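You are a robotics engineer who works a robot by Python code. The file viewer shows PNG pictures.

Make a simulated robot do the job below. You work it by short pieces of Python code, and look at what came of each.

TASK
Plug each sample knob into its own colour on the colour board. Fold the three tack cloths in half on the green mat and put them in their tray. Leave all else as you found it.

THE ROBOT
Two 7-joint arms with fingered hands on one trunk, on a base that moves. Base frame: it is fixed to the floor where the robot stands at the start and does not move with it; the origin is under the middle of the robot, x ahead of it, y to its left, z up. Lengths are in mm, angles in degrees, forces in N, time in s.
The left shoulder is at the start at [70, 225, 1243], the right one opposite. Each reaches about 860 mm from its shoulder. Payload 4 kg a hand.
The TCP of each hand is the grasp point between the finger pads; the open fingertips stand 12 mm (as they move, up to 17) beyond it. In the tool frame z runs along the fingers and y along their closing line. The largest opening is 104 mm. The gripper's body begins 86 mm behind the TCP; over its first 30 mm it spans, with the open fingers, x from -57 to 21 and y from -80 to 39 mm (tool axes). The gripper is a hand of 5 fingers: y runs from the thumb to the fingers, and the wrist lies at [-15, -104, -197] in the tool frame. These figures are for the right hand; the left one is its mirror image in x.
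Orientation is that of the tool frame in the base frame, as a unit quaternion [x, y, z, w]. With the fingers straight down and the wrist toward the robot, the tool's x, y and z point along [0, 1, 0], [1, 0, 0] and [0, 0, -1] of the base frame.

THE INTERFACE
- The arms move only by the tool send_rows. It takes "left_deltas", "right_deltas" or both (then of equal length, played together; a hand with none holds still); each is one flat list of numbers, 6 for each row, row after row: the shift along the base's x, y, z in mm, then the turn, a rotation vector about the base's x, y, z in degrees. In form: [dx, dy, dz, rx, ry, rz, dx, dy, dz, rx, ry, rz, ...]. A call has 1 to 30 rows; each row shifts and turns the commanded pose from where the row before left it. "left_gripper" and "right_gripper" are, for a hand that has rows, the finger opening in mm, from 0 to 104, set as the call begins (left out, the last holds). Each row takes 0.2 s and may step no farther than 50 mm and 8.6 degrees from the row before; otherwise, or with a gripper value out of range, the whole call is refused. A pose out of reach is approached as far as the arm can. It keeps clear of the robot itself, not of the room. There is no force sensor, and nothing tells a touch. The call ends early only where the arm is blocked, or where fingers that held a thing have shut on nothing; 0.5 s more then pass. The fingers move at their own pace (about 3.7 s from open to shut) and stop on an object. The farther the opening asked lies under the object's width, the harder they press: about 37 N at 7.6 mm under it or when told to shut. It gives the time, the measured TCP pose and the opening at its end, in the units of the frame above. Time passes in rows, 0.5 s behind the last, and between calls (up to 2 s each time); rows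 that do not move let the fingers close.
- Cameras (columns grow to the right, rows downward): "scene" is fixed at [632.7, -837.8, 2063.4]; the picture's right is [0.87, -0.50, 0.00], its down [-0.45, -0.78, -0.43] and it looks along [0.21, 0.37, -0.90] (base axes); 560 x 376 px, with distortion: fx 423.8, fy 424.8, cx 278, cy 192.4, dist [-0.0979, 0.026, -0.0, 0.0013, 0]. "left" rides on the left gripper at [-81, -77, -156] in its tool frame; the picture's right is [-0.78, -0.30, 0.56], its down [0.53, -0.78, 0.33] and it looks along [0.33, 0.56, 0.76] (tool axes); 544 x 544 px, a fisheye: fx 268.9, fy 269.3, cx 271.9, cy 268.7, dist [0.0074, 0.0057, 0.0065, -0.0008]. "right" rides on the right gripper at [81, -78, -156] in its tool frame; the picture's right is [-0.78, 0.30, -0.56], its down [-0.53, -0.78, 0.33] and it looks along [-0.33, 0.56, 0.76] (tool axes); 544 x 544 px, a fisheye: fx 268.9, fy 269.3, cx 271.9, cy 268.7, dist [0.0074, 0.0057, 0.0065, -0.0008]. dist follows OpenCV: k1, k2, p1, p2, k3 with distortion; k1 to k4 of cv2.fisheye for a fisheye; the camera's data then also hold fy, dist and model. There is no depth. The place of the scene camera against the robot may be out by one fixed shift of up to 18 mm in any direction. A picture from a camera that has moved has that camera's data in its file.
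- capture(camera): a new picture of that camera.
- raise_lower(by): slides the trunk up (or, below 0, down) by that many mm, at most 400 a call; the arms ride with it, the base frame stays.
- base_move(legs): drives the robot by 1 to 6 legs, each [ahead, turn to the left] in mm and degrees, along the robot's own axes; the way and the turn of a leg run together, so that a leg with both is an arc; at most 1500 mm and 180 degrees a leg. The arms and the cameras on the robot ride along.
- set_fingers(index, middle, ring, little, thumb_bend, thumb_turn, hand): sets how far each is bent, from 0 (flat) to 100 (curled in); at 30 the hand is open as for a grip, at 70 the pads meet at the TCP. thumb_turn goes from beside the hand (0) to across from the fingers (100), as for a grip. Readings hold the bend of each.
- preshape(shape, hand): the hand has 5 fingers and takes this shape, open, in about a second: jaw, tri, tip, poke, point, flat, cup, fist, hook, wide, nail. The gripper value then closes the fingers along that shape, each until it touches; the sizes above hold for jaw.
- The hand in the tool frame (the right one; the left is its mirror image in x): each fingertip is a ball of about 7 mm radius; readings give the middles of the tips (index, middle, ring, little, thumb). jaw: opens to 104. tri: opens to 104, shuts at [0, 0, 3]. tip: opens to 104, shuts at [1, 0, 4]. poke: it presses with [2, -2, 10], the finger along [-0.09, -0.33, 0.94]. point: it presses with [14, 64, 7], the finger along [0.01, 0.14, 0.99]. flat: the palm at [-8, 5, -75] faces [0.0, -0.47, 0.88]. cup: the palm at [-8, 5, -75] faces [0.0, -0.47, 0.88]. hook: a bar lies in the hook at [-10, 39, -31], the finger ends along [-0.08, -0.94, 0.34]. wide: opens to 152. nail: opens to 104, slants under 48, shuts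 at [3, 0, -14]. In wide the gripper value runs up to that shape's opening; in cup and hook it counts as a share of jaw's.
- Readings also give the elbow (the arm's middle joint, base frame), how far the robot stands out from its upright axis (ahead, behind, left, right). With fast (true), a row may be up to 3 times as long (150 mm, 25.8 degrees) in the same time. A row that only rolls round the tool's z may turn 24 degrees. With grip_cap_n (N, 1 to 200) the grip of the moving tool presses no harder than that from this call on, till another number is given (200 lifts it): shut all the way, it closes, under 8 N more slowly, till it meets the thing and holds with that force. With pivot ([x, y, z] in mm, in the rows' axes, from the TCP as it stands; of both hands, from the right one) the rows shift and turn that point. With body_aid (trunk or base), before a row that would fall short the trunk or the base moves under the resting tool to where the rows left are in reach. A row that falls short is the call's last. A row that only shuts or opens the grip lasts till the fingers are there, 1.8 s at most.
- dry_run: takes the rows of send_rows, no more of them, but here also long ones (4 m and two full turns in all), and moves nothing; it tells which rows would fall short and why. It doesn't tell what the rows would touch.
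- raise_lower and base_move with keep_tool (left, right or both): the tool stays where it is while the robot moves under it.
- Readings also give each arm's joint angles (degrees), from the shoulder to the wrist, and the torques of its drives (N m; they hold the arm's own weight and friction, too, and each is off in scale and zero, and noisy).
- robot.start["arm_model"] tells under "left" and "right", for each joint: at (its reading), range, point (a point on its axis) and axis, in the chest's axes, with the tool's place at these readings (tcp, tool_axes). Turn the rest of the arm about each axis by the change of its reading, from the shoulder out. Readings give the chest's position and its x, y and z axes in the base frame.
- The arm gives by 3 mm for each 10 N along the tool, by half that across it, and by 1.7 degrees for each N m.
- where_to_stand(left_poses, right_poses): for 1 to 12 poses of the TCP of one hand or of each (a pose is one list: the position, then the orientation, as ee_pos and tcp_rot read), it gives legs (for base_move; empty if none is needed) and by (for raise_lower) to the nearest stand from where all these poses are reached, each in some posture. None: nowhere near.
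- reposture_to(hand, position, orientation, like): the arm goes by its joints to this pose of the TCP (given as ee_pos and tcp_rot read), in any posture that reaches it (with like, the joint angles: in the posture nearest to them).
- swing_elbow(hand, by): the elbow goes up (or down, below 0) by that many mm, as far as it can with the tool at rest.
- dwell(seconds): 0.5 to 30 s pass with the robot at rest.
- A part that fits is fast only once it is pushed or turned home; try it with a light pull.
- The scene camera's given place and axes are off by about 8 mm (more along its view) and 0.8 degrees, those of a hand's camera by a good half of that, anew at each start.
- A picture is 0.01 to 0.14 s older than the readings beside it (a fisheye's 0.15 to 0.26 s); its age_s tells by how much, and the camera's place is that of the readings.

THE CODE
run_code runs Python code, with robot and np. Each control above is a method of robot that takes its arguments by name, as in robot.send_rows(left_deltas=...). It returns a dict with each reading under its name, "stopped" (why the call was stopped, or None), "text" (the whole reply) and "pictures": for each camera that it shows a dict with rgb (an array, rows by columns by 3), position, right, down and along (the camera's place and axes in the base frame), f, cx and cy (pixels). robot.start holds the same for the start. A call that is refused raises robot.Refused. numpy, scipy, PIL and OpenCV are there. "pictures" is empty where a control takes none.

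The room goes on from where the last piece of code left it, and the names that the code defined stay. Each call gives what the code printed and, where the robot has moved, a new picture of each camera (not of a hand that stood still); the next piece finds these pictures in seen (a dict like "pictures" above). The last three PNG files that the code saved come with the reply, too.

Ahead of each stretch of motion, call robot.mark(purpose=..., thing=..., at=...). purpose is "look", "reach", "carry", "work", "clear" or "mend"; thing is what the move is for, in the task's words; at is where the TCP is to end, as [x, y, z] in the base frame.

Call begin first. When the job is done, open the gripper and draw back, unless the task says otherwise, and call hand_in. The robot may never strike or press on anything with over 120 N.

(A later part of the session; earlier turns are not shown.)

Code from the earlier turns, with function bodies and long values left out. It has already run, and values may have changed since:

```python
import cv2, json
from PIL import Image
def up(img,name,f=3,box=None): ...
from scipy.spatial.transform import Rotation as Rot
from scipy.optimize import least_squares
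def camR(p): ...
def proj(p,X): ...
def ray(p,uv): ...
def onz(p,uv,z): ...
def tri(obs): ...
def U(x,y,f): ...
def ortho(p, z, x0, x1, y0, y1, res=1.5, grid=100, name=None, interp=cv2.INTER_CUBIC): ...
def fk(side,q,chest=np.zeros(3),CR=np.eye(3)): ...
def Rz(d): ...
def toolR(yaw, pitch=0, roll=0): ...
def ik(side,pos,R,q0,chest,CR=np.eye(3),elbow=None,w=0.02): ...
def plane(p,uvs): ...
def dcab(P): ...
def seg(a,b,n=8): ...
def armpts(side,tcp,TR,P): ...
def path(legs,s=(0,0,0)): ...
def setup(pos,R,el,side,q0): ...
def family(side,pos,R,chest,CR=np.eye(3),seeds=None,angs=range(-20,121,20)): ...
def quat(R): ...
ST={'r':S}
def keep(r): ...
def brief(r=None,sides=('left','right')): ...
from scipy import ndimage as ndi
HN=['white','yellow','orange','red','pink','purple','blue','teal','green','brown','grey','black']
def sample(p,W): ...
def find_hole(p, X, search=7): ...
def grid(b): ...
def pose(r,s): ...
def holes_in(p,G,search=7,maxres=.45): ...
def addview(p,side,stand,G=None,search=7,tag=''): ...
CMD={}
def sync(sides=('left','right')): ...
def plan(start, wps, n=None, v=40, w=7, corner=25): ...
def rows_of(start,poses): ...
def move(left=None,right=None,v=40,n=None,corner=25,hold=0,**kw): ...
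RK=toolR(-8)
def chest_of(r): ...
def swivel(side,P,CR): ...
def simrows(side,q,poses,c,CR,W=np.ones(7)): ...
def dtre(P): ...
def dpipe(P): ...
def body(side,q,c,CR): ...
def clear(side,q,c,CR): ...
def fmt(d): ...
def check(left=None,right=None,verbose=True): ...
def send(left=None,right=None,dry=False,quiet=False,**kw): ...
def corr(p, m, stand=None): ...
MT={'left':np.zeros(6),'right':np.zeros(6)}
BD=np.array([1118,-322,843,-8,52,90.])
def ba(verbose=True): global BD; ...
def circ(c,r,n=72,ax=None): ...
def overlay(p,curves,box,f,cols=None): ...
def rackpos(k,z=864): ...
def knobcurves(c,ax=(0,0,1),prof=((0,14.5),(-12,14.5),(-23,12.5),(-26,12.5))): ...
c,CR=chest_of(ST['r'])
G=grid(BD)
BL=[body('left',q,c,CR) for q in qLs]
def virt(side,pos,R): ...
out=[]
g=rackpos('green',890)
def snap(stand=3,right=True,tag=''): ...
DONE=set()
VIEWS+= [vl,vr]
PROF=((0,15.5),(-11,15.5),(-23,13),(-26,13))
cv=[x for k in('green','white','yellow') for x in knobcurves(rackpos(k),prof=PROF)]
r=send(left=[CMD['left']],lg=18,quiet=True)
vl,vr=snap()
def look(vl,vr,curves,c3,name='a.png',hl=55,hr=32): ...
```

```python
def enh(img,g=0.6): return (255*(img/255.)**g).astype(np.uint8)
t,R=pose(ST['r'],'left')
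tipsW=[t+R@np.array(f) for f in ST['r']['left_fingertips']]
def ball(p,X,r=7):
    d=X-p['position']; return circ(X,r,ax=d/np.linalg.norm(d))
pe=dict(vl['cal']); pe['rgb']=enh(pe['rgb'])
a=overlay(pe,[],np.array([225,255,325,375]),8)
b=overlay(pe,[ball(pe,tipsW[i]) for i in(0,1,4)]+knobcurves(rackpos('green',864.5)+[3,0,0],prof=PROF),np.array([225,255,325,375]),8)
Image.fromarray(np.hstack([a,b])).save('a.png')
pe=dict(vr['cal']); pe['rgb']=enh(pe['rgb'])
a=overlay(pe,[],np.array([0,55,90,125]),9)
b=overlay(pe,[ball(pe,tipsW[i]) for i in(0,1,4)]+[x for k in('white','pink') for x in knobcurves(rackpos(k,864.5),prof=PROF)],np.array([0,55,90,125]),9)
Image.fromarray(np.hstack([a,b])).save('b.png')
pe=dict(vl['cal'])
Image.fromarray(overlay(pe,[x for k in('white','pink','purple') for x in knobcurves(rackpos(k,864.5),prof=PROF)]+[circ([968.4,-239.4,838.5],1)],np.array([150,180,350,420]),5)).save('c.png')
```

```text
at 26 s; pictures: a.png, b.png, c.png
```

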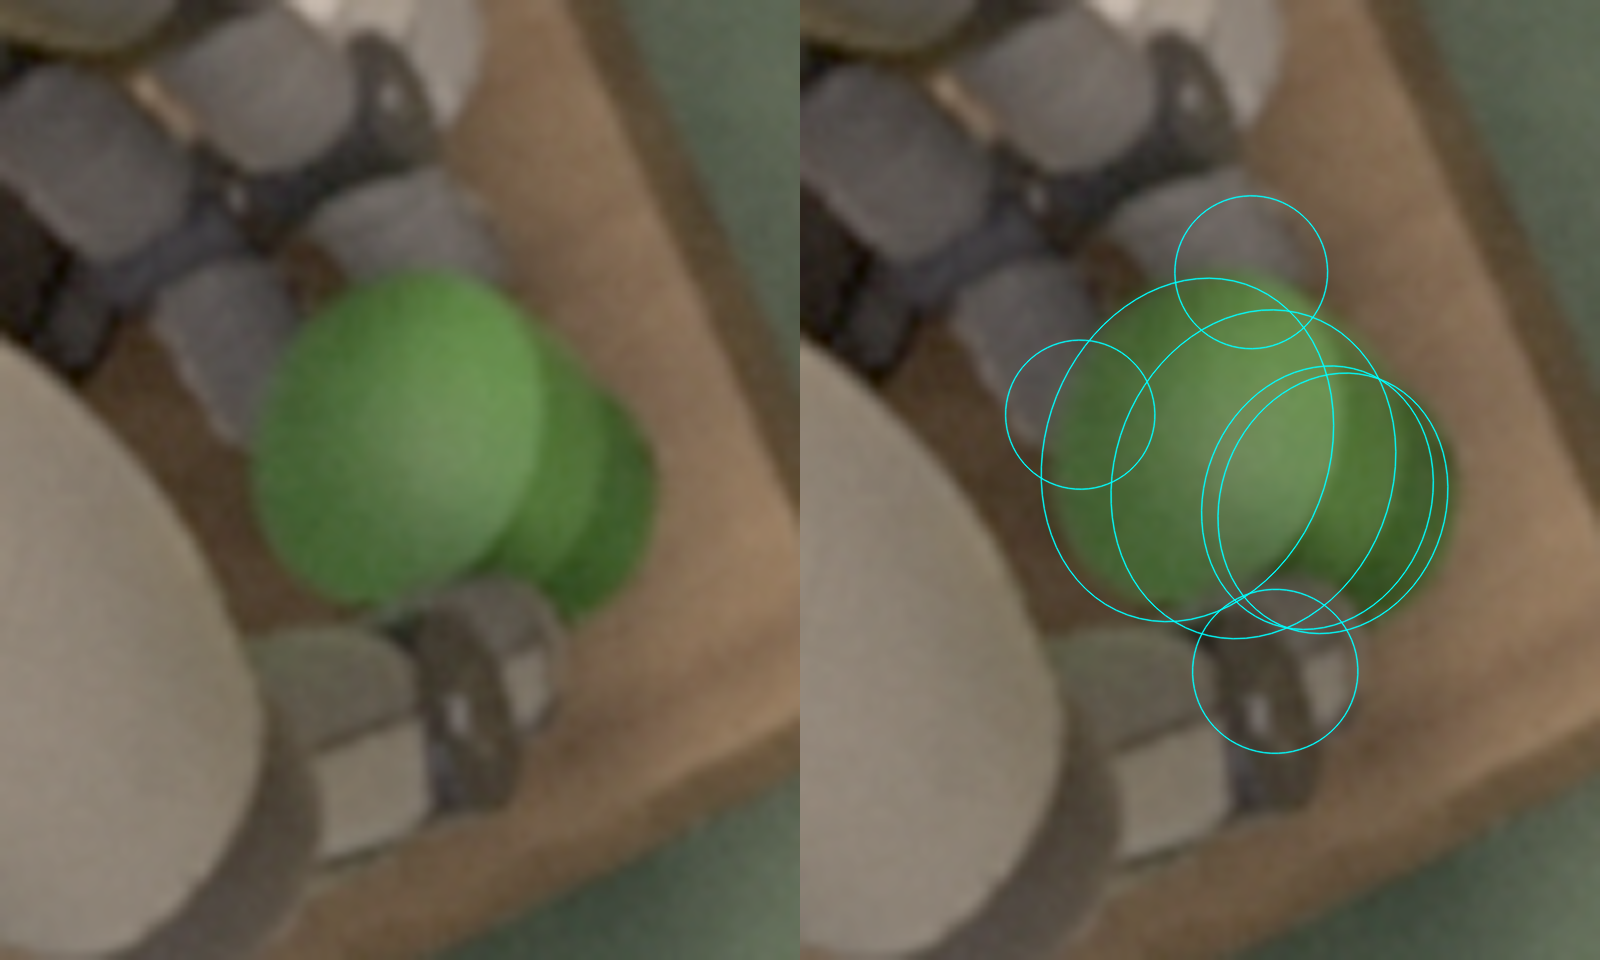

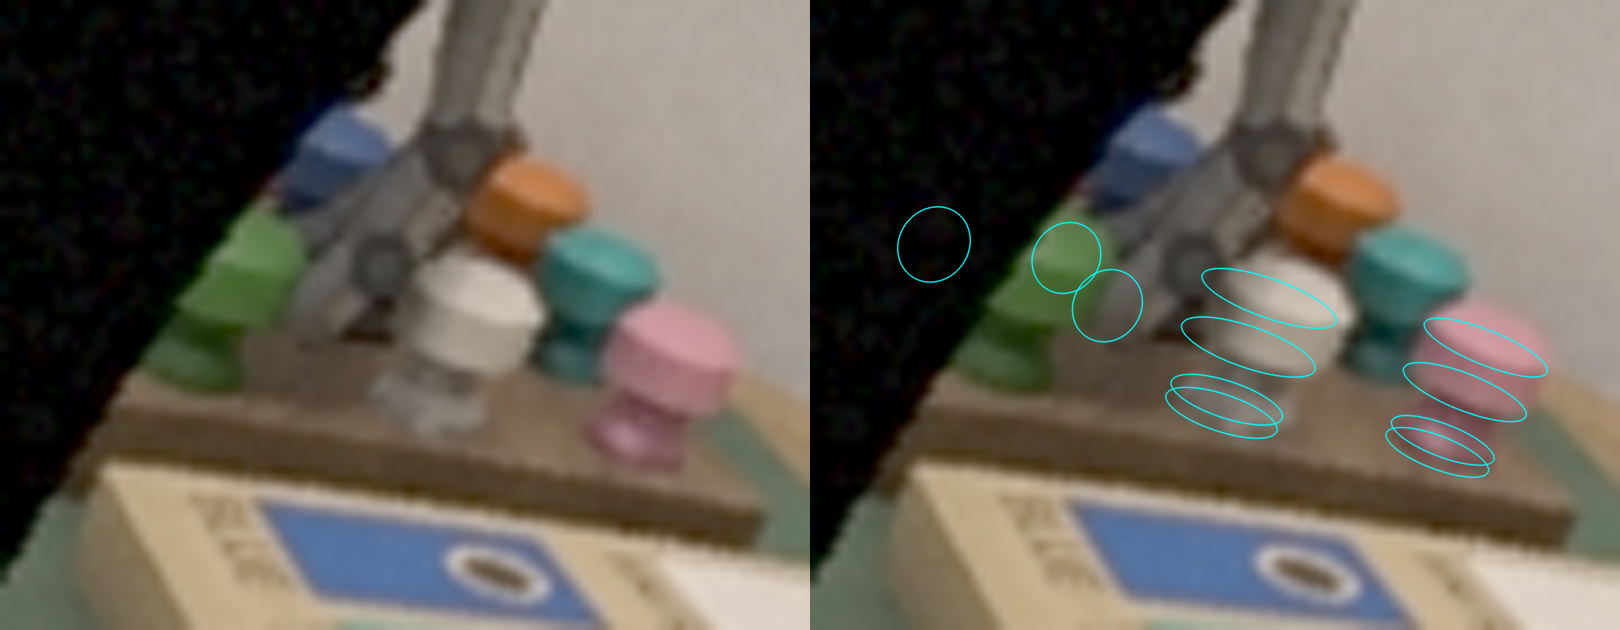

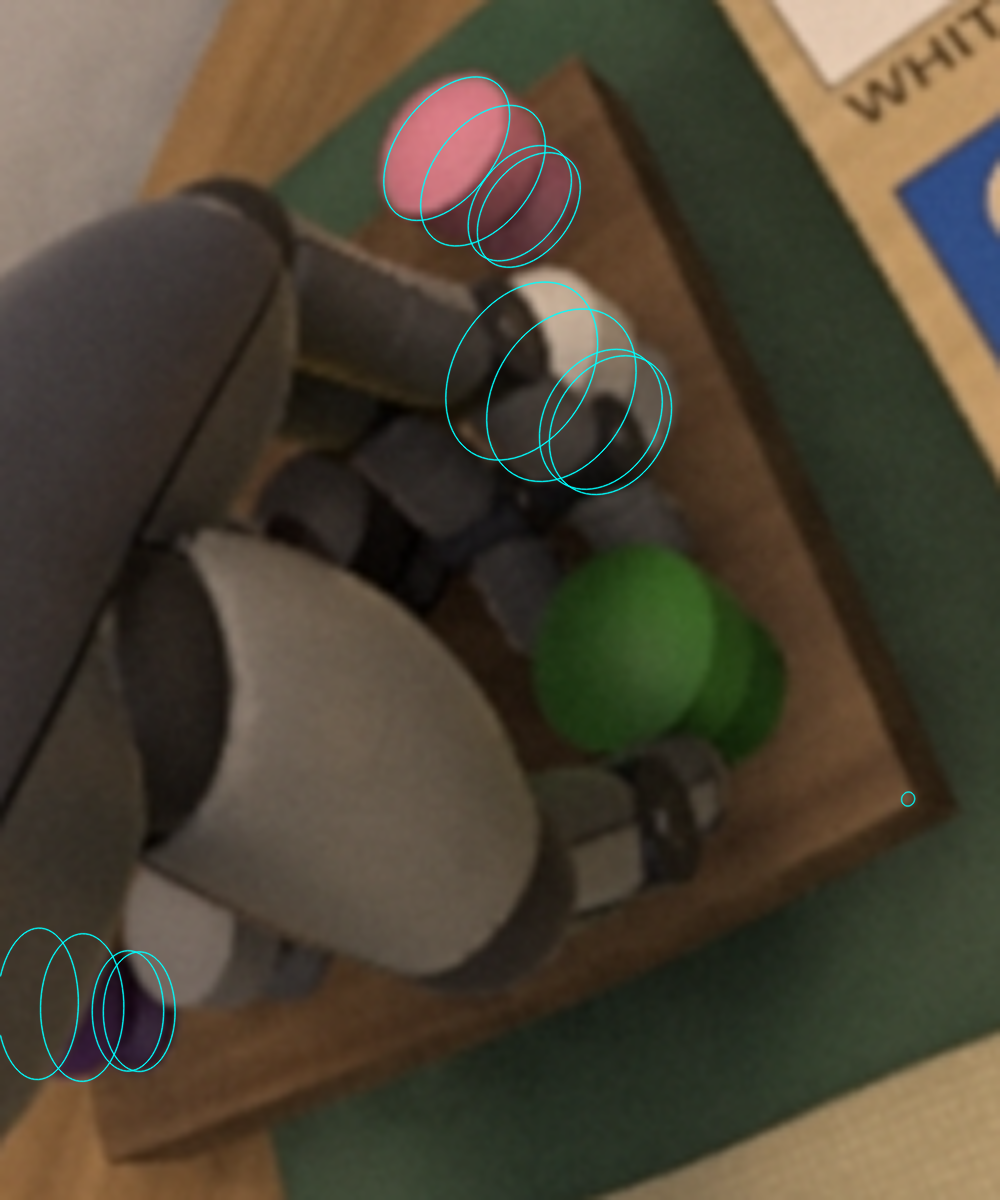

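```python
G=grid(BD); H={n:G[i] for i,n in enumerate(HN)}
robot.mark(purpose='carry',thing='green sample knob',at=(H['green']+[0,0,26]).round().tolist())
p0=CMD['left'][0]; tgt=np.r_[H['green'][:2]-[3,-1],893]
ps=plan(CMD['left'],[(p0+[0,0,24],RK)],3)
ps+=plan(ps[-1],[(p0+[0,-15,45],RK),(tgt+[0,30,15],RK),(tgt,RK)],v=35,corner=15)
r=send(left=ps); brief(sides=['left']); print(r['left_fingertips'],r['left_bend'])
vl,vr=snap(); t,R=pose(r,'left')
look(vl,vr,[circ(H['green'],6.5)],t+[0,0,-25])
```

```text
left tre 117 pipe 95 cab 540 wall 223 table 81 lim 30 | el [ 826.4  -86.6 1110.8] sw 76
arms 221
t 28.6 stopped None base [445.1, -407.8, -6.6] chest [446.6, -406.3, 1243.9]
  left [1013.9, -413.3, 893.0] [0.754, 0.657, 0.001, -0.001] w 22.3 el [827.0, -87.0, 1112.0] q [63.6, 27.8, -83.7, 99.3, 30.4, -76.0, 74.8]
[[-9.2, 18.7, 3.7], [8.6, 16.4, 3.3], [24.5, -3.6, -65.3], [37.0, -4.8, -71.8], [-0.4, -19.2, 2.0]] [60.0, 64.0, 100.0, 100.0, 61.0, 100.0]
at 29 s; pictures: scene, left, a.png
```

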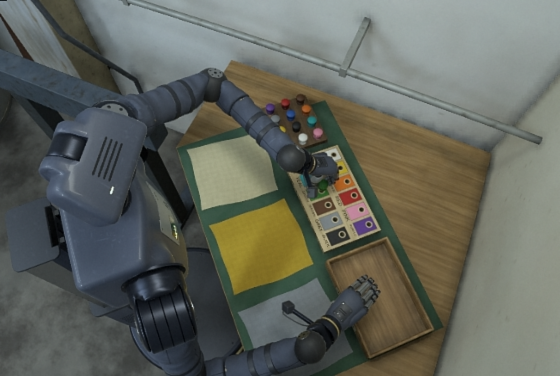

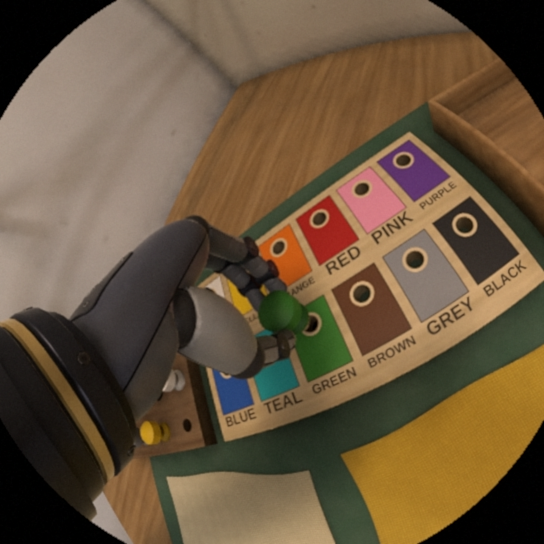

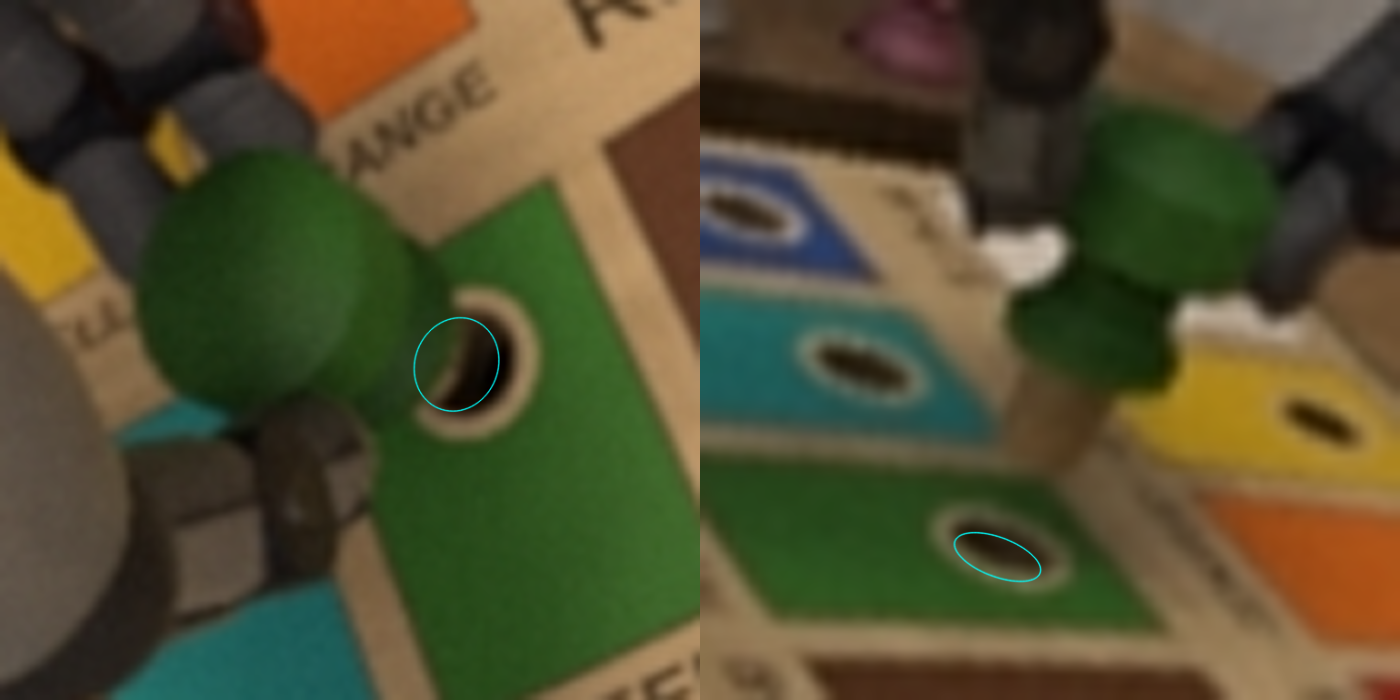

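```python
# board frame: origin white hole, x away from robot, y left
def b2w(P,b=None):
    b=BD if b is None else b; P=np.atleast_2d(P); return np.c_[P[:,:2],np.zeros(len(P))]@Rz(b[3]).T+b[:3]
RES=.5; BX=np.arange(30,-165,-RES); BY=np.arange(40,-300,-RES); BXX,BYY=np.meshgrid(BX,BY,indexing='ij')
def bortho(p):
    uv=proj(p,b2w(np.c_[BXX.ravel(),BYY.ravel()])).astype(np.float32)
    im=cv2.remap(np.ascontiguousarray(p['rgb']),uv[:,0].reshape(BXX.shape),uv[:,1].reshape(BXX.shape),cv2.INTER_CUBIC).astype(np.float32)
    ok=((np.hypot(uv[:,0]-272,uv[:,1]-272)<312)&(uv.min(1)>2)&(uv.max(1)<541)).reshape(BXX.shape)
    return im,ok
ims=[bortho(VIEWS[i]['cal']) for i in(0,2,4,6)]
wt=[w*ndi.binary_erosion(o,iterations=3) for (i,o),w in zip(ims,(.3,1,2,2))]
TEX=sum(i*w[...,None] for (i,o),w in zip(ims,wt))/(sum(wt)[...,None]+1e-6); TEX=TEX.astype(np.float32)
Image.fromarray(np.vstack([TEX,bortho(vr['cal'])[0]]).clip(0,255).astype(np.uint8)).resize((1360,1560)).save('a.png')
FE=[]
for i in range(12):
    hx,hy=-BD[5]*(i//6),-BD[4]*(i%6); FE+=[(hx,hy),(hx-44,hy+16),(hx-44,hy-16),(hx-56,hy),(hx+11,hy+21),(hx+11,hy-21)]
FE=np.array(FE)
def track(v,verbose=True):
    p=v['cal']; out=None; tot=np.zeros(6)
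    for it in range(2):
        im,ok=bortho(p); obs=[];Xs=[];ws=[]
        T=TEX if v['side']=='left' else cv2.GaussianBlur(TEX,(0,0),1.8)
        for x,y in FE:
            i=int(round((BX[0]-x)/RES)); j=int(round((BY[0]-y)/RES)); h=22; s=10 if it==0 else 4
            if i-h-s<0 or j-h-s<0 or i+h+s>=len(BX) or j+h+s>=len(BY) or not ok[i-h:i+h+1,j-h:j+h+1].all(): continue
            C=cv2.matchTemplate(im[i-h-s:i+h+s+1,j-h-s:j+h+s+1],T[i-h:i+h+1,j-h:j+h+1],cv2.TM_CCOEFF_NORMED)
            a,b=np.unravel_index(C.argmax(),C.shape)
            if C.max()<.88 or min(a,b)==0 or max(a,b)==2*s: continue
            Hs=-np.array([[C[a+1,b]-2*C[a,b]+C[a-1,b],(C[a+1,b+1]+C[a-1,b-1]-C[a+1,b-1]-C[a-1,b+1])/4],[0,C[a,b+1]-2*C[a,b]+C[a,b-1]]]); Hs[1,0]=Hs[0,1]
            if np.linalg.eigvalsh(Hs)[0]<1e-3: continue
            d=np.linalg.solve(Hs,[(C[a+1,b]-C[a-1,b])/2,(C[a,b+1]-C[a,b-1])/2])+[a-s,b-s]
            X=np.array([BX[i],BY[j]]); Xs.append(b2w(X)[0]); obs.append(proj(p,b2w(X-d*RES))[0])
        if len(Xs)<3: print('track failed',v['side']); return None
        Xs=np.array(Xs);obs=np.array(obs)
        s_=least_squares(lambda e:np.r_[((proj(corr(p,e),Xs)-obs)/.2).ravel(),(e+tot)/[.8,.8,.8,.2,.2,.2]],np.zeros(6),loss='soft_l1')
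        p=corr(p,s_.x); tot+=s_.x
    v['trk']=p
    sh=onz(v['cal'],proj(p,Xs),BD[2])-Xs; v['shift']=sh.mean(0)
    if verbose: print(v['side'],'n',len(Xs),'med px',round(np.median(np.abs(s_.fun[:-6]))*.2,2),'board seems shifted',np.round(v['shift'][:2],2).tolist())
    return p
track(vl);track(vr);
```

```text
left n 49 med px 0.05 board seems shifted [-0.8, -0.78]
right n 54 med px 0.08 board seems shifted [2.6, 2.31]
at 29 s; pictures: a.png
```

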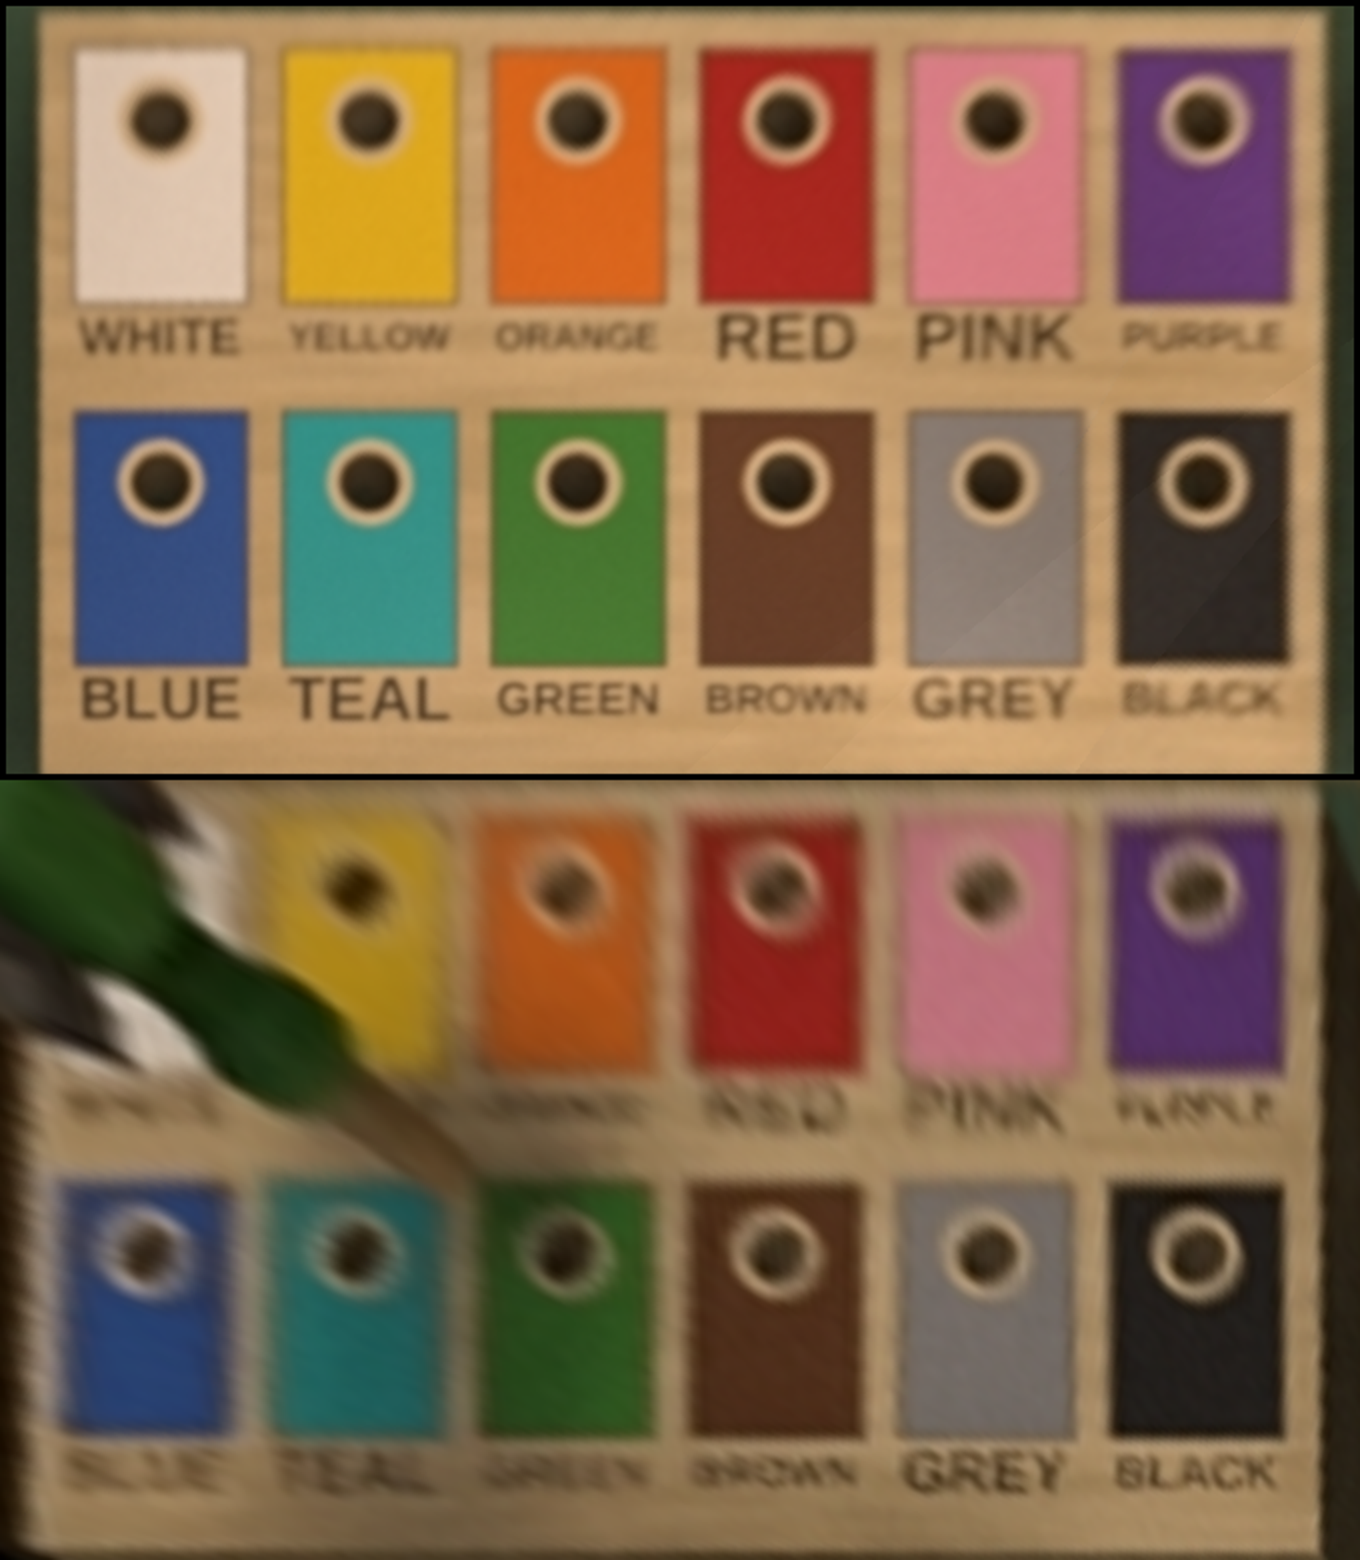

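```python
KD=dict(rh=15.5,hh=11.,dome=4.5,rf=13.,zf=26.,rp=6.3,zp=43.)
def kaxis(x): a=np.array([np.tan(np.radians(x[3])),np.tan(np.radians(x[4])),1]); return a/np.linalg.norm(a)
def kprofile(h,D):
    return np.interp(-h,[-D['dome'],-D['dome']*.75,-D['dome']*.4,0,D['hh'],D['hh']+3,D['zf']-6,D['zf']-3,D['zf'],D['zf']+.01,D['zp']],[0,D['rh']*.5,D['rh']*.8,D['rh'],D['rh'],7.5,7.5,D['rf'],D['rf'],D['rp'],D['rp']],left=-1,right=-1)
def kpoints(x,cam,D):
    a=kaxis(x); o=x[:3]; v=cam-(o-a*15); e1=v-a*(v@a); e1/=np.linalg.norm(e1); e2=np.cross(a,e1); P=[];T=[];K=[]
    def arc(h,r,a0,a1,n,k):
        for t in np.radians(np.linspace(a0,a1,n)): P.append(o+a*h+r*(np.cos(t)*e1+np.sin(t)*e2)); T.append(-np.sin(t)*e1+np.cos(t)*e2); K.append(k)
    arc(0,D['rh'],-175,175,44,0); arc(-D['hh'],D['rh'],-85,85,20,1); arc(-D['zf'],D['rf'],-85,85,20,2); arc(-D['zp'],D['rp'],-80,80,9,3)
    for sg in(-1,1):
        for h in np.linspace(-1.5,-D['hh']+1.5,4): P.append(o+a*h+sg*D['rh']*e2);T.append(a);K.append(4)
        for h in np.linspace(-D['zf']-3,-D['zp']+2,6): P.append(o+a*h+sg*D['rp']*e2);T.append(a);K.append(5)
        P.append(o-a*(D['zf']-1.5)+sg*D['rf']*e2);T.append(a);K.append(6)
    return np.array(P),np.array(T),np.array(K)
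def kvisible(P,x,cam,D,balls,floor):
    a=kaxis(x); d=cam-P; d/=np.linalg.norm(d,axis=1)[:,None]; s=np.arange(1,70,.7)
    Q=P[:,None]+d[:,None]*s[None,:,None]; h=(Q-x[:3])@a; r=np.linalg.norm(Q-x[:3]-h[...,None]*a,axis=2)
    vis=~(r<kprofile(h,D)-.25).any(1)
    for c_,r_ in balls:
        w=c_-P; al=(w*d).sum(1); vis&=~((al>-2)&(np.linalg.norm(w-al[:,None]*d,axis=1)<r_))
    return vis&(P[:,2]>floor-1.5)
def handballs(st):
    t,R=pose(st,'left'); f=np.array(st['left_fingertips']); o=[]
    for i,dv,r in((0,[0,11,-17],7.5),(1,[0,11,-17],7.5),(4,[0,-8,-20],10)):
        for u in(0,.4,.8,1.2): o.append((t+R@(f[i]+u*np.array(dv)),r))
    return o
def kedges(p,x,D,balls,win,floor):
    P,T,K=kpoints(x,p['position'],D); vis=kvisible(P,x,p['position'],D,balls,floor)
    uv=proj(p,P); tg=proj(p,P+T*.3)-uv; tg/=np.linalg.norm(tg,axis=1)[:,None]; nr=np.c_[-tg[:,1],tg[:,0]]
    s=np.arange(-win-1.5,win+1.51,.2); g=np.sqrt(p['rgb'].astype(float)+4)
    V=0
    for dt in(-.8,0,.8):
        Q=uv[:,None]+nr[:,None]*s[None,:,None]+tg[:,None]*dt
        V=V+np.stack([ndi.map_coordinates(g[...,c_],[Q[...,1],Q[...,0]],order=1,mode='nearest') for c_ in range(3)],-1)/3
    Gm=np.linalg.norm(ndi.gaussian_filter1d(V,3,axis=1,order=1,mode='nearest'),axis=2)*5
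    pk=np.zeros_like(Gm,bool); pk[:,1:-1]=(Gm[:,1:-1]>Gm[:,:-2])&(Gm[:,1:-1]>=Gm[:,2:]); pk&=np.abs(s)<=win
    sc_=pk*Gm*np.exp(-.5*(s/(win*.7))**2); j=sc_.argmax(1); st=Gm[np.arange(len(P)),j]
    ok=vis&(sc_.max(1)>0)&(st>.22)&(np.hypot(*(uv-272).T)<312)
    return ok,uv+nr*s[j][:,None],nr,np.clip(st/.9,.25,1),vis
def kfit(views,x0,sig=(4,4,3,6,6),free=(),wins=(3,2.5,2,1.5,1.5,1.2),balls=None,floor=None,prior=None):
    x=np.array(x0,float); D=dict(KD); prior=np.array(x0,float) if prior is None else prior
    balls=handballs(views[0]['st']) if balls is None else balls; floor=BD[2] if floor is None else floor
    ps=[v.get('trk',v['cal']) for v in views]
    for win in wins:
        E=[kedges(p,x,D,balls,win*(1 if v['side']=='left' else .75),floor) for p,v in zip(ps,views)]
        def f(z):
            D2=dict(D); D2.update(zip(free,z[5:])); r=[]
            for p,(ok,e,nr,w,_) in zip(ps,E):
                r.append((((proj(p,kpoints(z[:5],p['position'],D2)[0])-e)*nr).sum(1)*w/.3)[ok])
            return np.concatenate(r+[(z[:5]-prior)/sig,[(a-KD[k])/2 for a,k in zip(z[5:],free)]])
        s=least_squares(f,np.r_[x,[D[k] for k in free]],loss='cauchy',f_scale=max(1,win/1.2)); x=s.x[:5]; D.update(zip(free,s.x[5:]))
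    score=float((1/(1+s.fun[:-5-len(free)]**2)).sum())
    return x,D,score,E
def kshow(views,x,D,E,extra=(),name='a.png',hl=45,hr=28):
    ims=[]
    for v,(ok,e,nr,w,vis) in zip(views,E):
        p=dict(v.get('trk',v['cal'])); h=hl if v['side']=='left' else int(hr*400/np.linalg.norm(p['position']-x[:3])); p['rgb']=enh(p['rgb'],.7)
        uv=proj(p,x[:3]-[0,0,20])[0].round().astype(int); x0=int(np.clip(uv[0]-h,0,544-2*h)); y0=int(np.clip(uv[1]-h,0,544-2*h)); f=int(np.ceil(600/(2*h)))
        im=overlay(p,list(extra),np.array([x0,y0,x0+2*h,y0+2*h]),f)
        for q in proj(p,kpoints(x,p['position'],D)[0])[vis]: cv2.circle(im,tuple(np.round(((q-[x0,y0]+.5)*f-.5)*16).astype(int)),28,(255,0,255),-1,cv2.LINE_AA,4)
        ims.append(cv2.resize(im,(600,600),interpolation=cv2.INTER_AREA))
    im=np.hstack(ims)
    if name: Image.fromarray(im).save(name)
    return im
t,R=pose(vl['st'],'left')
x0=np.r_[t+[3,-1,.5],0,0]
x,D,sc_,E=kfit([vl,vr],x0); print(x,sc_)
x,D,sc_,E=kfit([vl,vr],x,free=('rh','hh','rf','zf','rp','zp')); print(x,D,sc_)
print('rim - tcp',x[:3]-t,'tip - hole',x[:3]-kaxis(x)*D['zp']-H['green'])
kshow([vl,vr],x,D,E,[circ(H['green'],7.1)]);
```

```text
[1017.3 -415.3  895.7    2.4   -0.7] 80.48951230145941
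[1016.6 -415.8  896.     1.3   -1.2] {'rh': np.float64(14.73535600492268), 'hh': np.float64(10.980728332057938), 'dome': 4.5, 'rf': np.float64(12.48019354666305), 'zf': np.float64(26.734631292741696), 'rp': np.float64(6.751091763573732), 'zp': np.float64(42.17602350996467)} 115.7603366174726
rim - tcp [ 2.7 -2.5  3. ] tip - hole [-1.6 -0.3 15.3]
at 29 s; pictures: a.png
```

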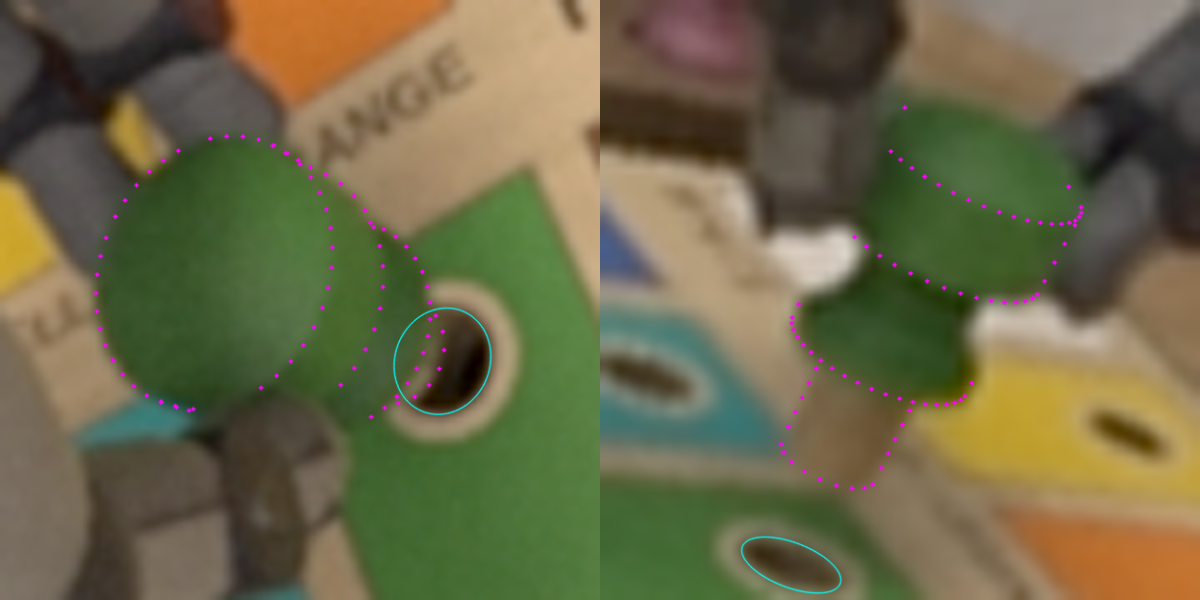

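```python
KD.update(rh=14.8,hh=11.,rf=12.5,zf=26.7,rp=6.7,zp=42.3)
def aligned(x,hole,gain=1.):
    # commanded pose at which the knob stands upright and seated in the hole
    p,R=CMD['left']; a=kaxis(x); rv=np.cross(a,[0,0,1.])*gain; dR=Rot.from_rotvec(rv).as_matrix()
    tip=x[:3]-a*KD['zp']; goal=hole-[0,0,KD['zp']-KD['zf']]
    return goal+dR@(p-tip),dR@R
def report(x,hole,st=None):
    st=st or ST['r']; a=kaxis(x); t,R=pose(st,'left')
    print('tilt',x[3:].round(1),'tip-hole',(x[:3]-a*KD['zp']-hole).round(1),'flange gap',round((x[:3]-a*KD['zf']-hole)[2],1),'rim-tcp',(x[:3]-t).round(1),'tcp-cmd',(t-CMD['left'][0]).round(1),'w',st['left_gripper_width'])
def force(st,side='left'):
    c,CR=chest_of(st); t,T,P,A=fk(side,st[side+'_joint angles'],c,CR); J=np.cross(A,t-P)/1000; return J,np.array(st[side+'_joint torques'])
seat,Rs=aligned(x,H['green']); print(seat,CMD['left'][0]); xin=x.copy(); st0=ST['r']
robot.mark(purpose='work',thing='green sample knob into its hole',at=seat.round().tolist())
r=send(left=[(seat+[0,0,h],Rs) for h in(24,19,16,13,9,4,0)],quiet=True); brief(sides=['left']); print(r['left_fingertips'],r['left_joint torques'],st0['left_joint torques'])
vl,vr=snap(); track(vl);track(vr); t,R=pose(r,'left')
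x,D,sc_,E=kfit([vl,vr],np.r_[t+xin[:3]-pose(st0,'left')[0],0,0]); print(sc_); report(x,H['green']); kshow([vl,vr],x,D,E,[circ(H['green'],12.5)]);
```

```text
[1015.  -412.4  862.1] [1014.3 -413.6  893. ]
t 30.5 stopped None base [445.1, -407.8, -6.6] chest [446.3, -406.0, 1243.6]
  left [1014.8, -412.3, 863.2] [0.756, 0.655, 0.0, 0.016] w 22.3 el [819.0, -83.0, 1099.0] q [60.9, 28.3, -85.6, 97.5, 26.2, -70.9, 77.0]
[[-9.2, 18.7, 3.7], [8.6, 16.4, 3.3], [24.5, -3.6, -65.3], [37.0, -4.8, -71.8], [0.3, -19.4, 2.9]] [17.86, 0.08, 5.2, 1.66, -0.3, 0.26, -0.48] [19.3, 0.36, 5.8, 1.6, -0.5, 0.35, -0.47]
left n 46 med px 0.06 board seems shifted [-0.37, 0.01]
right n 49 med px 0.07 board seems shifted [2.49, 2.19]
101.92249811093421
tilt [0.1 0. ] tip-hole [  0.3  -1.2 -15.5] flange gap 0.1 rim-tcp [ 2.8 -3.5  2.1] tcp-cmd [-0.2  0.1  1.1] w 22.3
at 31 s; pictures: scene, left, a.png
```

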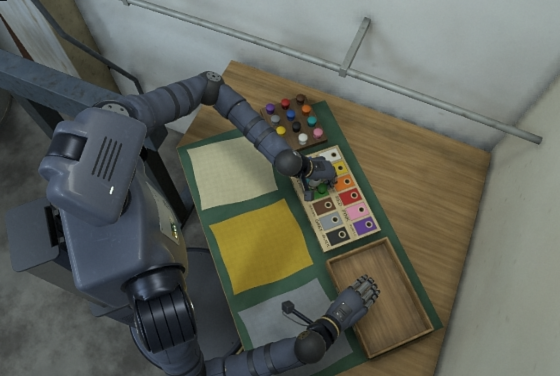

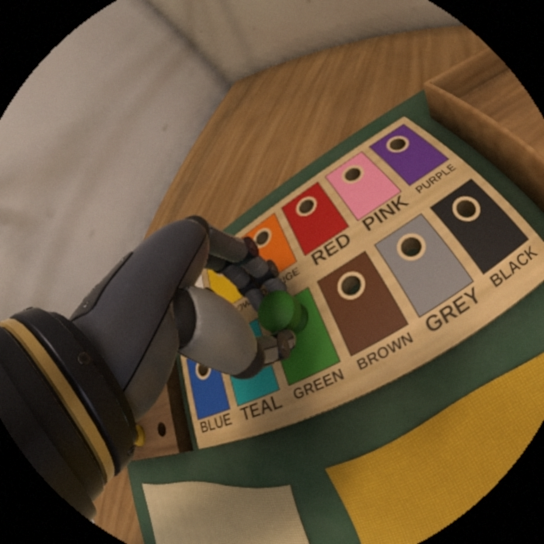

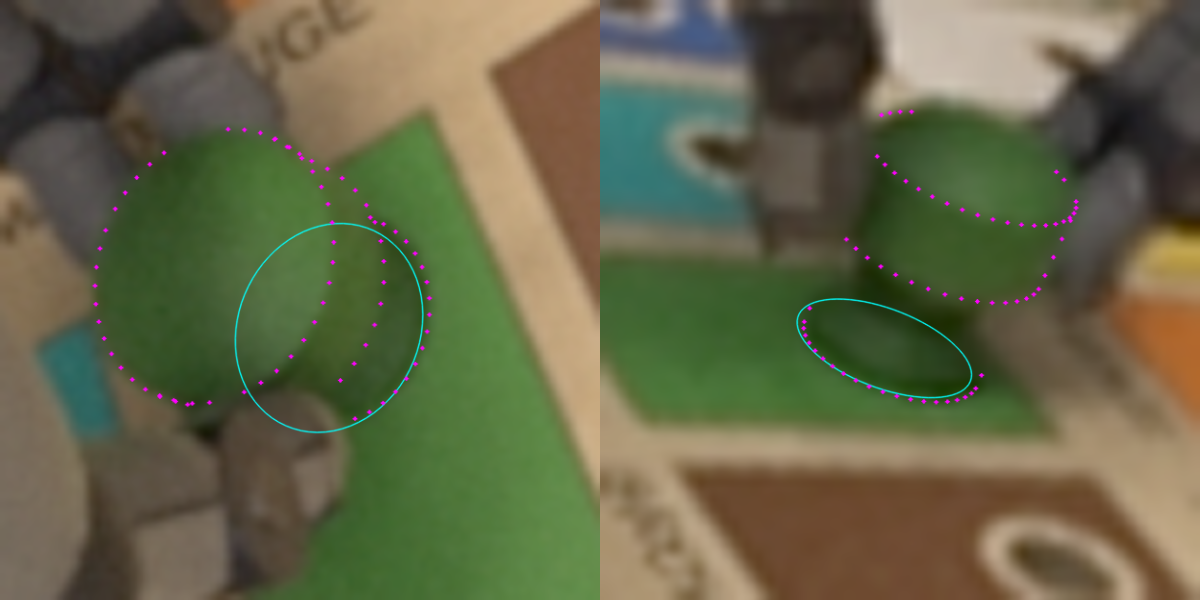

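```python
def fz(st,ref,side='left'):
    J,tq=force(st,side); J0,t0=force(ref,side); return -np.linalg.lstsq(J[:4],(tq-t0)[:4],rcond=None)[0]
stA=ST['r']; xA=x.copy()
r=send(left=[(seat+[0,0,h],Rs) for h in(-3,-6,-9)],quiet=True); brief(sides=['left']); print(r['left_fingertips'],r['left_joint torques'],fz(r,st0))
vl,vr=snap(); track(vl);track(vr); t,R=pose(r,'left')
x,D,sc_,E=kfit([vl,vr],xA); print(sc_,x-xA); report(x,H['green']); kshow([vl,vr],x,D,E,[circ(H['green'],12.5)]);
```

```text
t 31.5 stopped None base [445.1, -407.8, -6.6] chest [444.3, -405.6, 1243.8]
  left [1015.4, -412.0, 861.3] [0.755, 0.655, 0.002, 0.021] w 21.6 el [818.0, -84.0, 1097.0] q [60.4, 28.2, -85.5, 97.0, 25.4, -70.2, 77.1]
[[-9.0, 18.7, 3.2], [8.7, 15.1, 3.2], [24.5, -3.6, -65.3], [37.0, -4.8, -71.8], [0.0, -18.8, 2.5]] [11.07, -0.36, 1.6, -1.2, 0.36, 0.37, -0.53] [-5.   5.8 19.4]
left n 46 med px 0.06 board seems shifted [-0.09, 0.04]
right n 48 med px 0.08 board seems shifted [2.38, 2.34]
104.3656456891242 [-0.1 -0.1  0.1 -0.1 -0.1]
tilt [-0.1 -0.1] tip-hole [  0.2  -1.3 -15.4] flange gap 0.2 rim-tcp [ 2.  -3.9  4.2] tcp-cmd [0.4 0.4 8.2] w 21.6
at 31 s; pictures: scene, a.png
```

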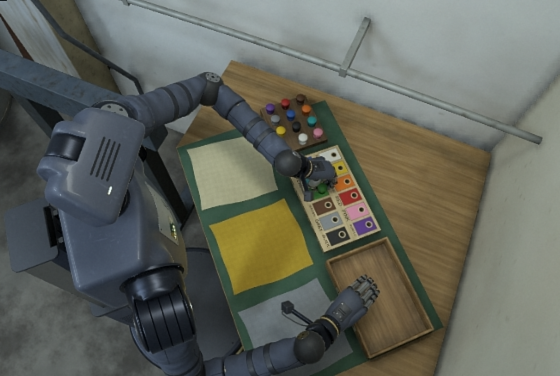

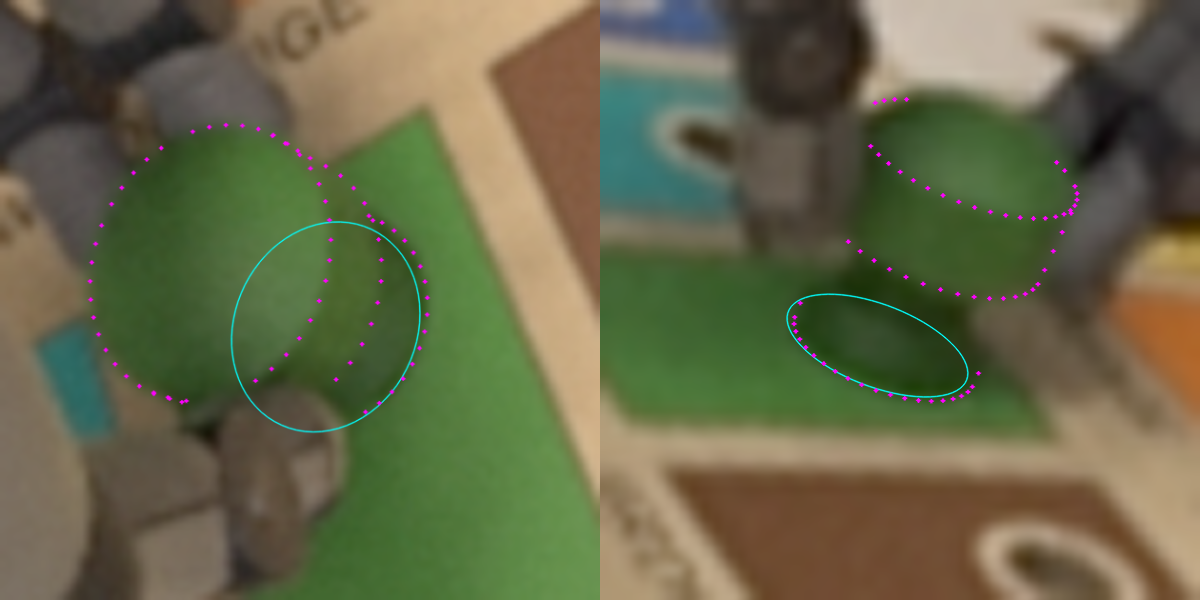

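```python
r=send(left=[(seat+[0,0,h],Rs) for h in(-4,0,2)],quiet=True); brief(sides=['left']); print(r['left_fingertips'],r['left_joint torques'],fz(r,st0))
vl,vr=snap(); track(vl);track(vr); t,R=pose(r,'left')
x,D,sc_,E=kfit([vl,vr],xA+[0,0,1,0,0]); print(sc_,x-xA); report(x,H['green']); kshow([vl,vr],x,D,E,[circ(H['green'],12.5)]);
```

```text
t 32.5 stopped None base [445.1, -407.8, -6.6] chest [446.5, -406.0, 1243.5]
  left [1014.7, -412.0, 864.0] [0.756, 0.655, 0.0, 0.015] w 21.2 el [819.0, -83.0, 1098.0] q [60.7, 28.4, -85.1, 97.7, 26.3, -71.1, 76.6]
[[-9.2, 19.8, 4.0], [9.3, 16.2, 3.7], [24.7, -3.8, -65.9], [37.0, -4.8, -71.8], [-0.2, -17.8, 2.2]] [20.05, -0.02, 5.75, 1.57, -0.42, 0.31, -0.5] [-1.   0.9 -0.1]
left n 46 med px 0.07 board seems shifted [-0.11, 0.57]
right n 48 med px 0.07 board seems shifted [2.84, 2.71]
97.95712204325469 [-0.2 -0.7  1.   0.4 -0.8]
tilt [ 0.5 -0.8] tip-hole [ -0.2  -1.3 -14.6] flange gap 1.0 rim-tcp [ 2.7 -4.5  2.3] tcp-cmd [-0.3  0.4 -0.1] w 21.2
at 32 s; pictures: scene, a.png
```

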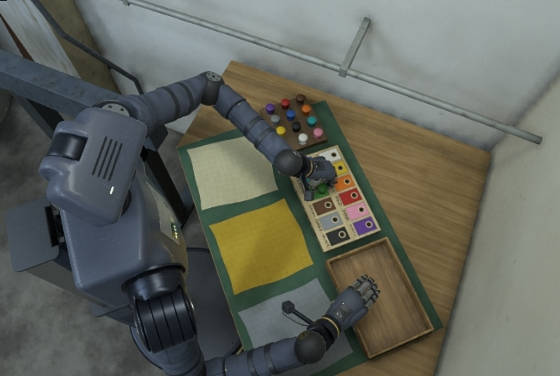

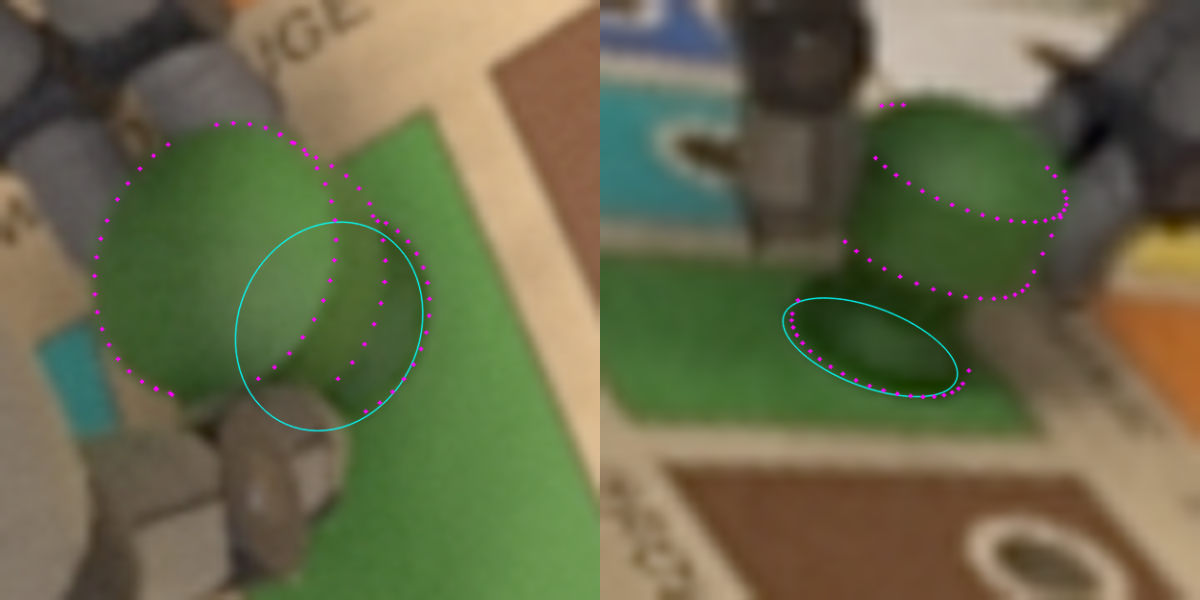

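```python
seat2=seat+[0,1.0,0]
r=send(left=[(seat2+[0,0,h],Rs) for h in(0,-5,-10,-14,-17)],quiet=True); brief(sides=['left']); print(r['left_fingertips'],r['left_joint torques'],fz(r,st0))
vl,vr=snap(); track(vl);track(vr); t,R=pose(r,'left')
x,D,sc_,E=kfit([vl,vr],xA); print(sc_,x-xA); report(x,H['green']); kshow([vl,vr],x,D,E,[circ(H['green'],12.5)]);
```

```text
t 34.0 stopped None base [445.1, -407.8, -6.6] chest [444.8, -405.5, 1243.7]
  left [1014.8, -410.4, 850.8] [0.756, 0.655, 0.001, 0.019] w 18.7 el [815.0, -84.0, 1091.0] q [59.2, 28.2, -85.4, 96.2, 24.5, -69.4, 76.9]
[[-8.8, 15.5, 3.3], [8.8, 12.7, 2.5], [24.7, -3.8, -65.9], [37.0, -4.8, -71.8], [0.5, -13.6, 1.0]] [14.42, -0.15, 2.84, 0.24, 0.15, 0.59, -0.44] [-1.6  3.  11. ]
left n 45 med px 0.06 board seems shifted [-0.17, 0.14]
right n 47 med px 0.08 board seems shifted [2.39, 1.7]
93.47679612654505 [ 1.7 -0.2  0.7  3.1 -0.2]
tilt [ 3.2 -0.2] tip-hole [ -0.4  -1.3 -14.8] flange gap 0.8 rim-tcp [ 4.5 -5.6 15.2] tcp-cmd [-0.2  1.   5.7] w 18.7
at 34 s; pictures: scene, left, a.png
```

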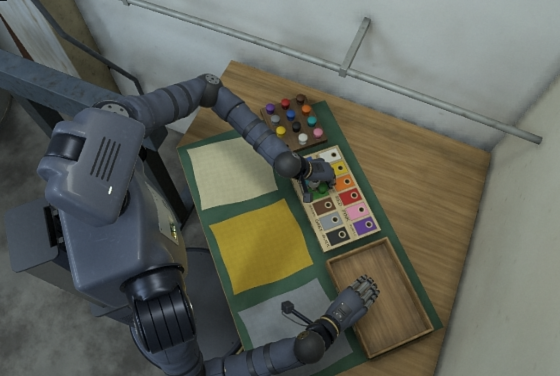

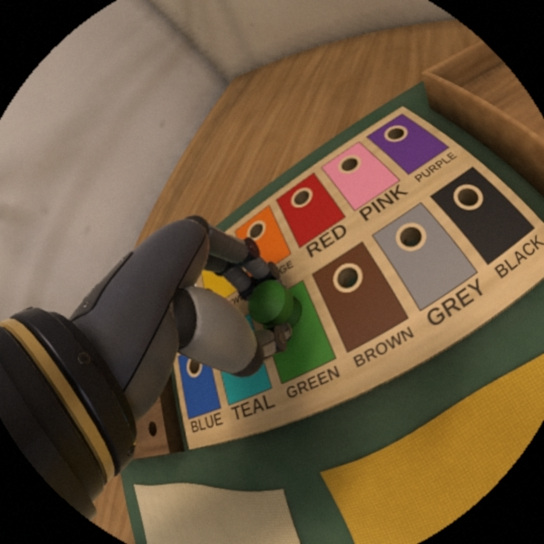

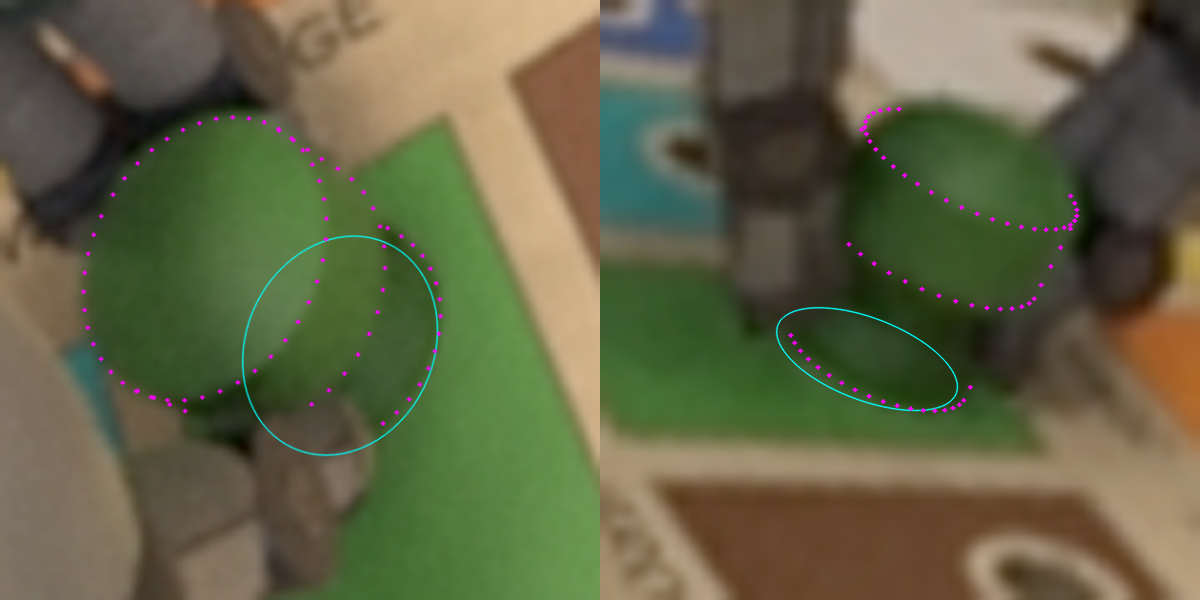

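```python
hg=H['green']
robot.mark(purpose='work',thing='green sample knob pressed home',at=(hg+[0,0,38]).round().tolist())
send(left=[(np.r_[seat[:2],852.5],Rs)]*3,lg=42,quiet=True); print(ST['r']['left_gripper_width'])
if ST['r']['left_gripper_width']<39: send(left=[CMD['left']],lg=42,quiet=True)
r=move(left=[(np.r_[hg[:2]-[1,0],875],RK),(np.r_[hg[:2],886],RK)],n=3,quiet=True); brief(sides=['left'])
vl,vr=snap(); track(vl);track(vr)
x,D,sc_,E=kfit([vl,vr],xA); print(sc_,x-xA); report(x,hg); kshow([vl,vr],x,D,E,[circ(hg,12.5)]); xB=x.copy()
```

```text
39.6
t 36.2 stopped None base [445.1, -407.8, -6.6] chest [446.5, -406.2, 1244.3]
  left [1016.5, -414.1, 885.7] [0.756, 0.655, -0.002, 0.0] w 41.4 el [826.0, -88.0, 1111.0] q [63.3, 27.7, -84.3, 98.0, 30.4, -74.2, 74.6]
left n 48 med px 0.07 board seems shifted [-0.44, -0.0]
right n 52 med px 0.08 board seems shifted [2.59, 2.13]
120.52446158483987 [ 0.1  0.2 -0.1 -0.2  0.3]
tilt [-0.1  0.3] tip-hole [  0.5  -1.3 -15.6] flange gap 0.0 rim-tcp [  1.1  -1.5 -20.4] tcp-cmd [-0.8  0.5 -0.3] w 41.4
at 36 s; pictures: scene, left, a.png
```

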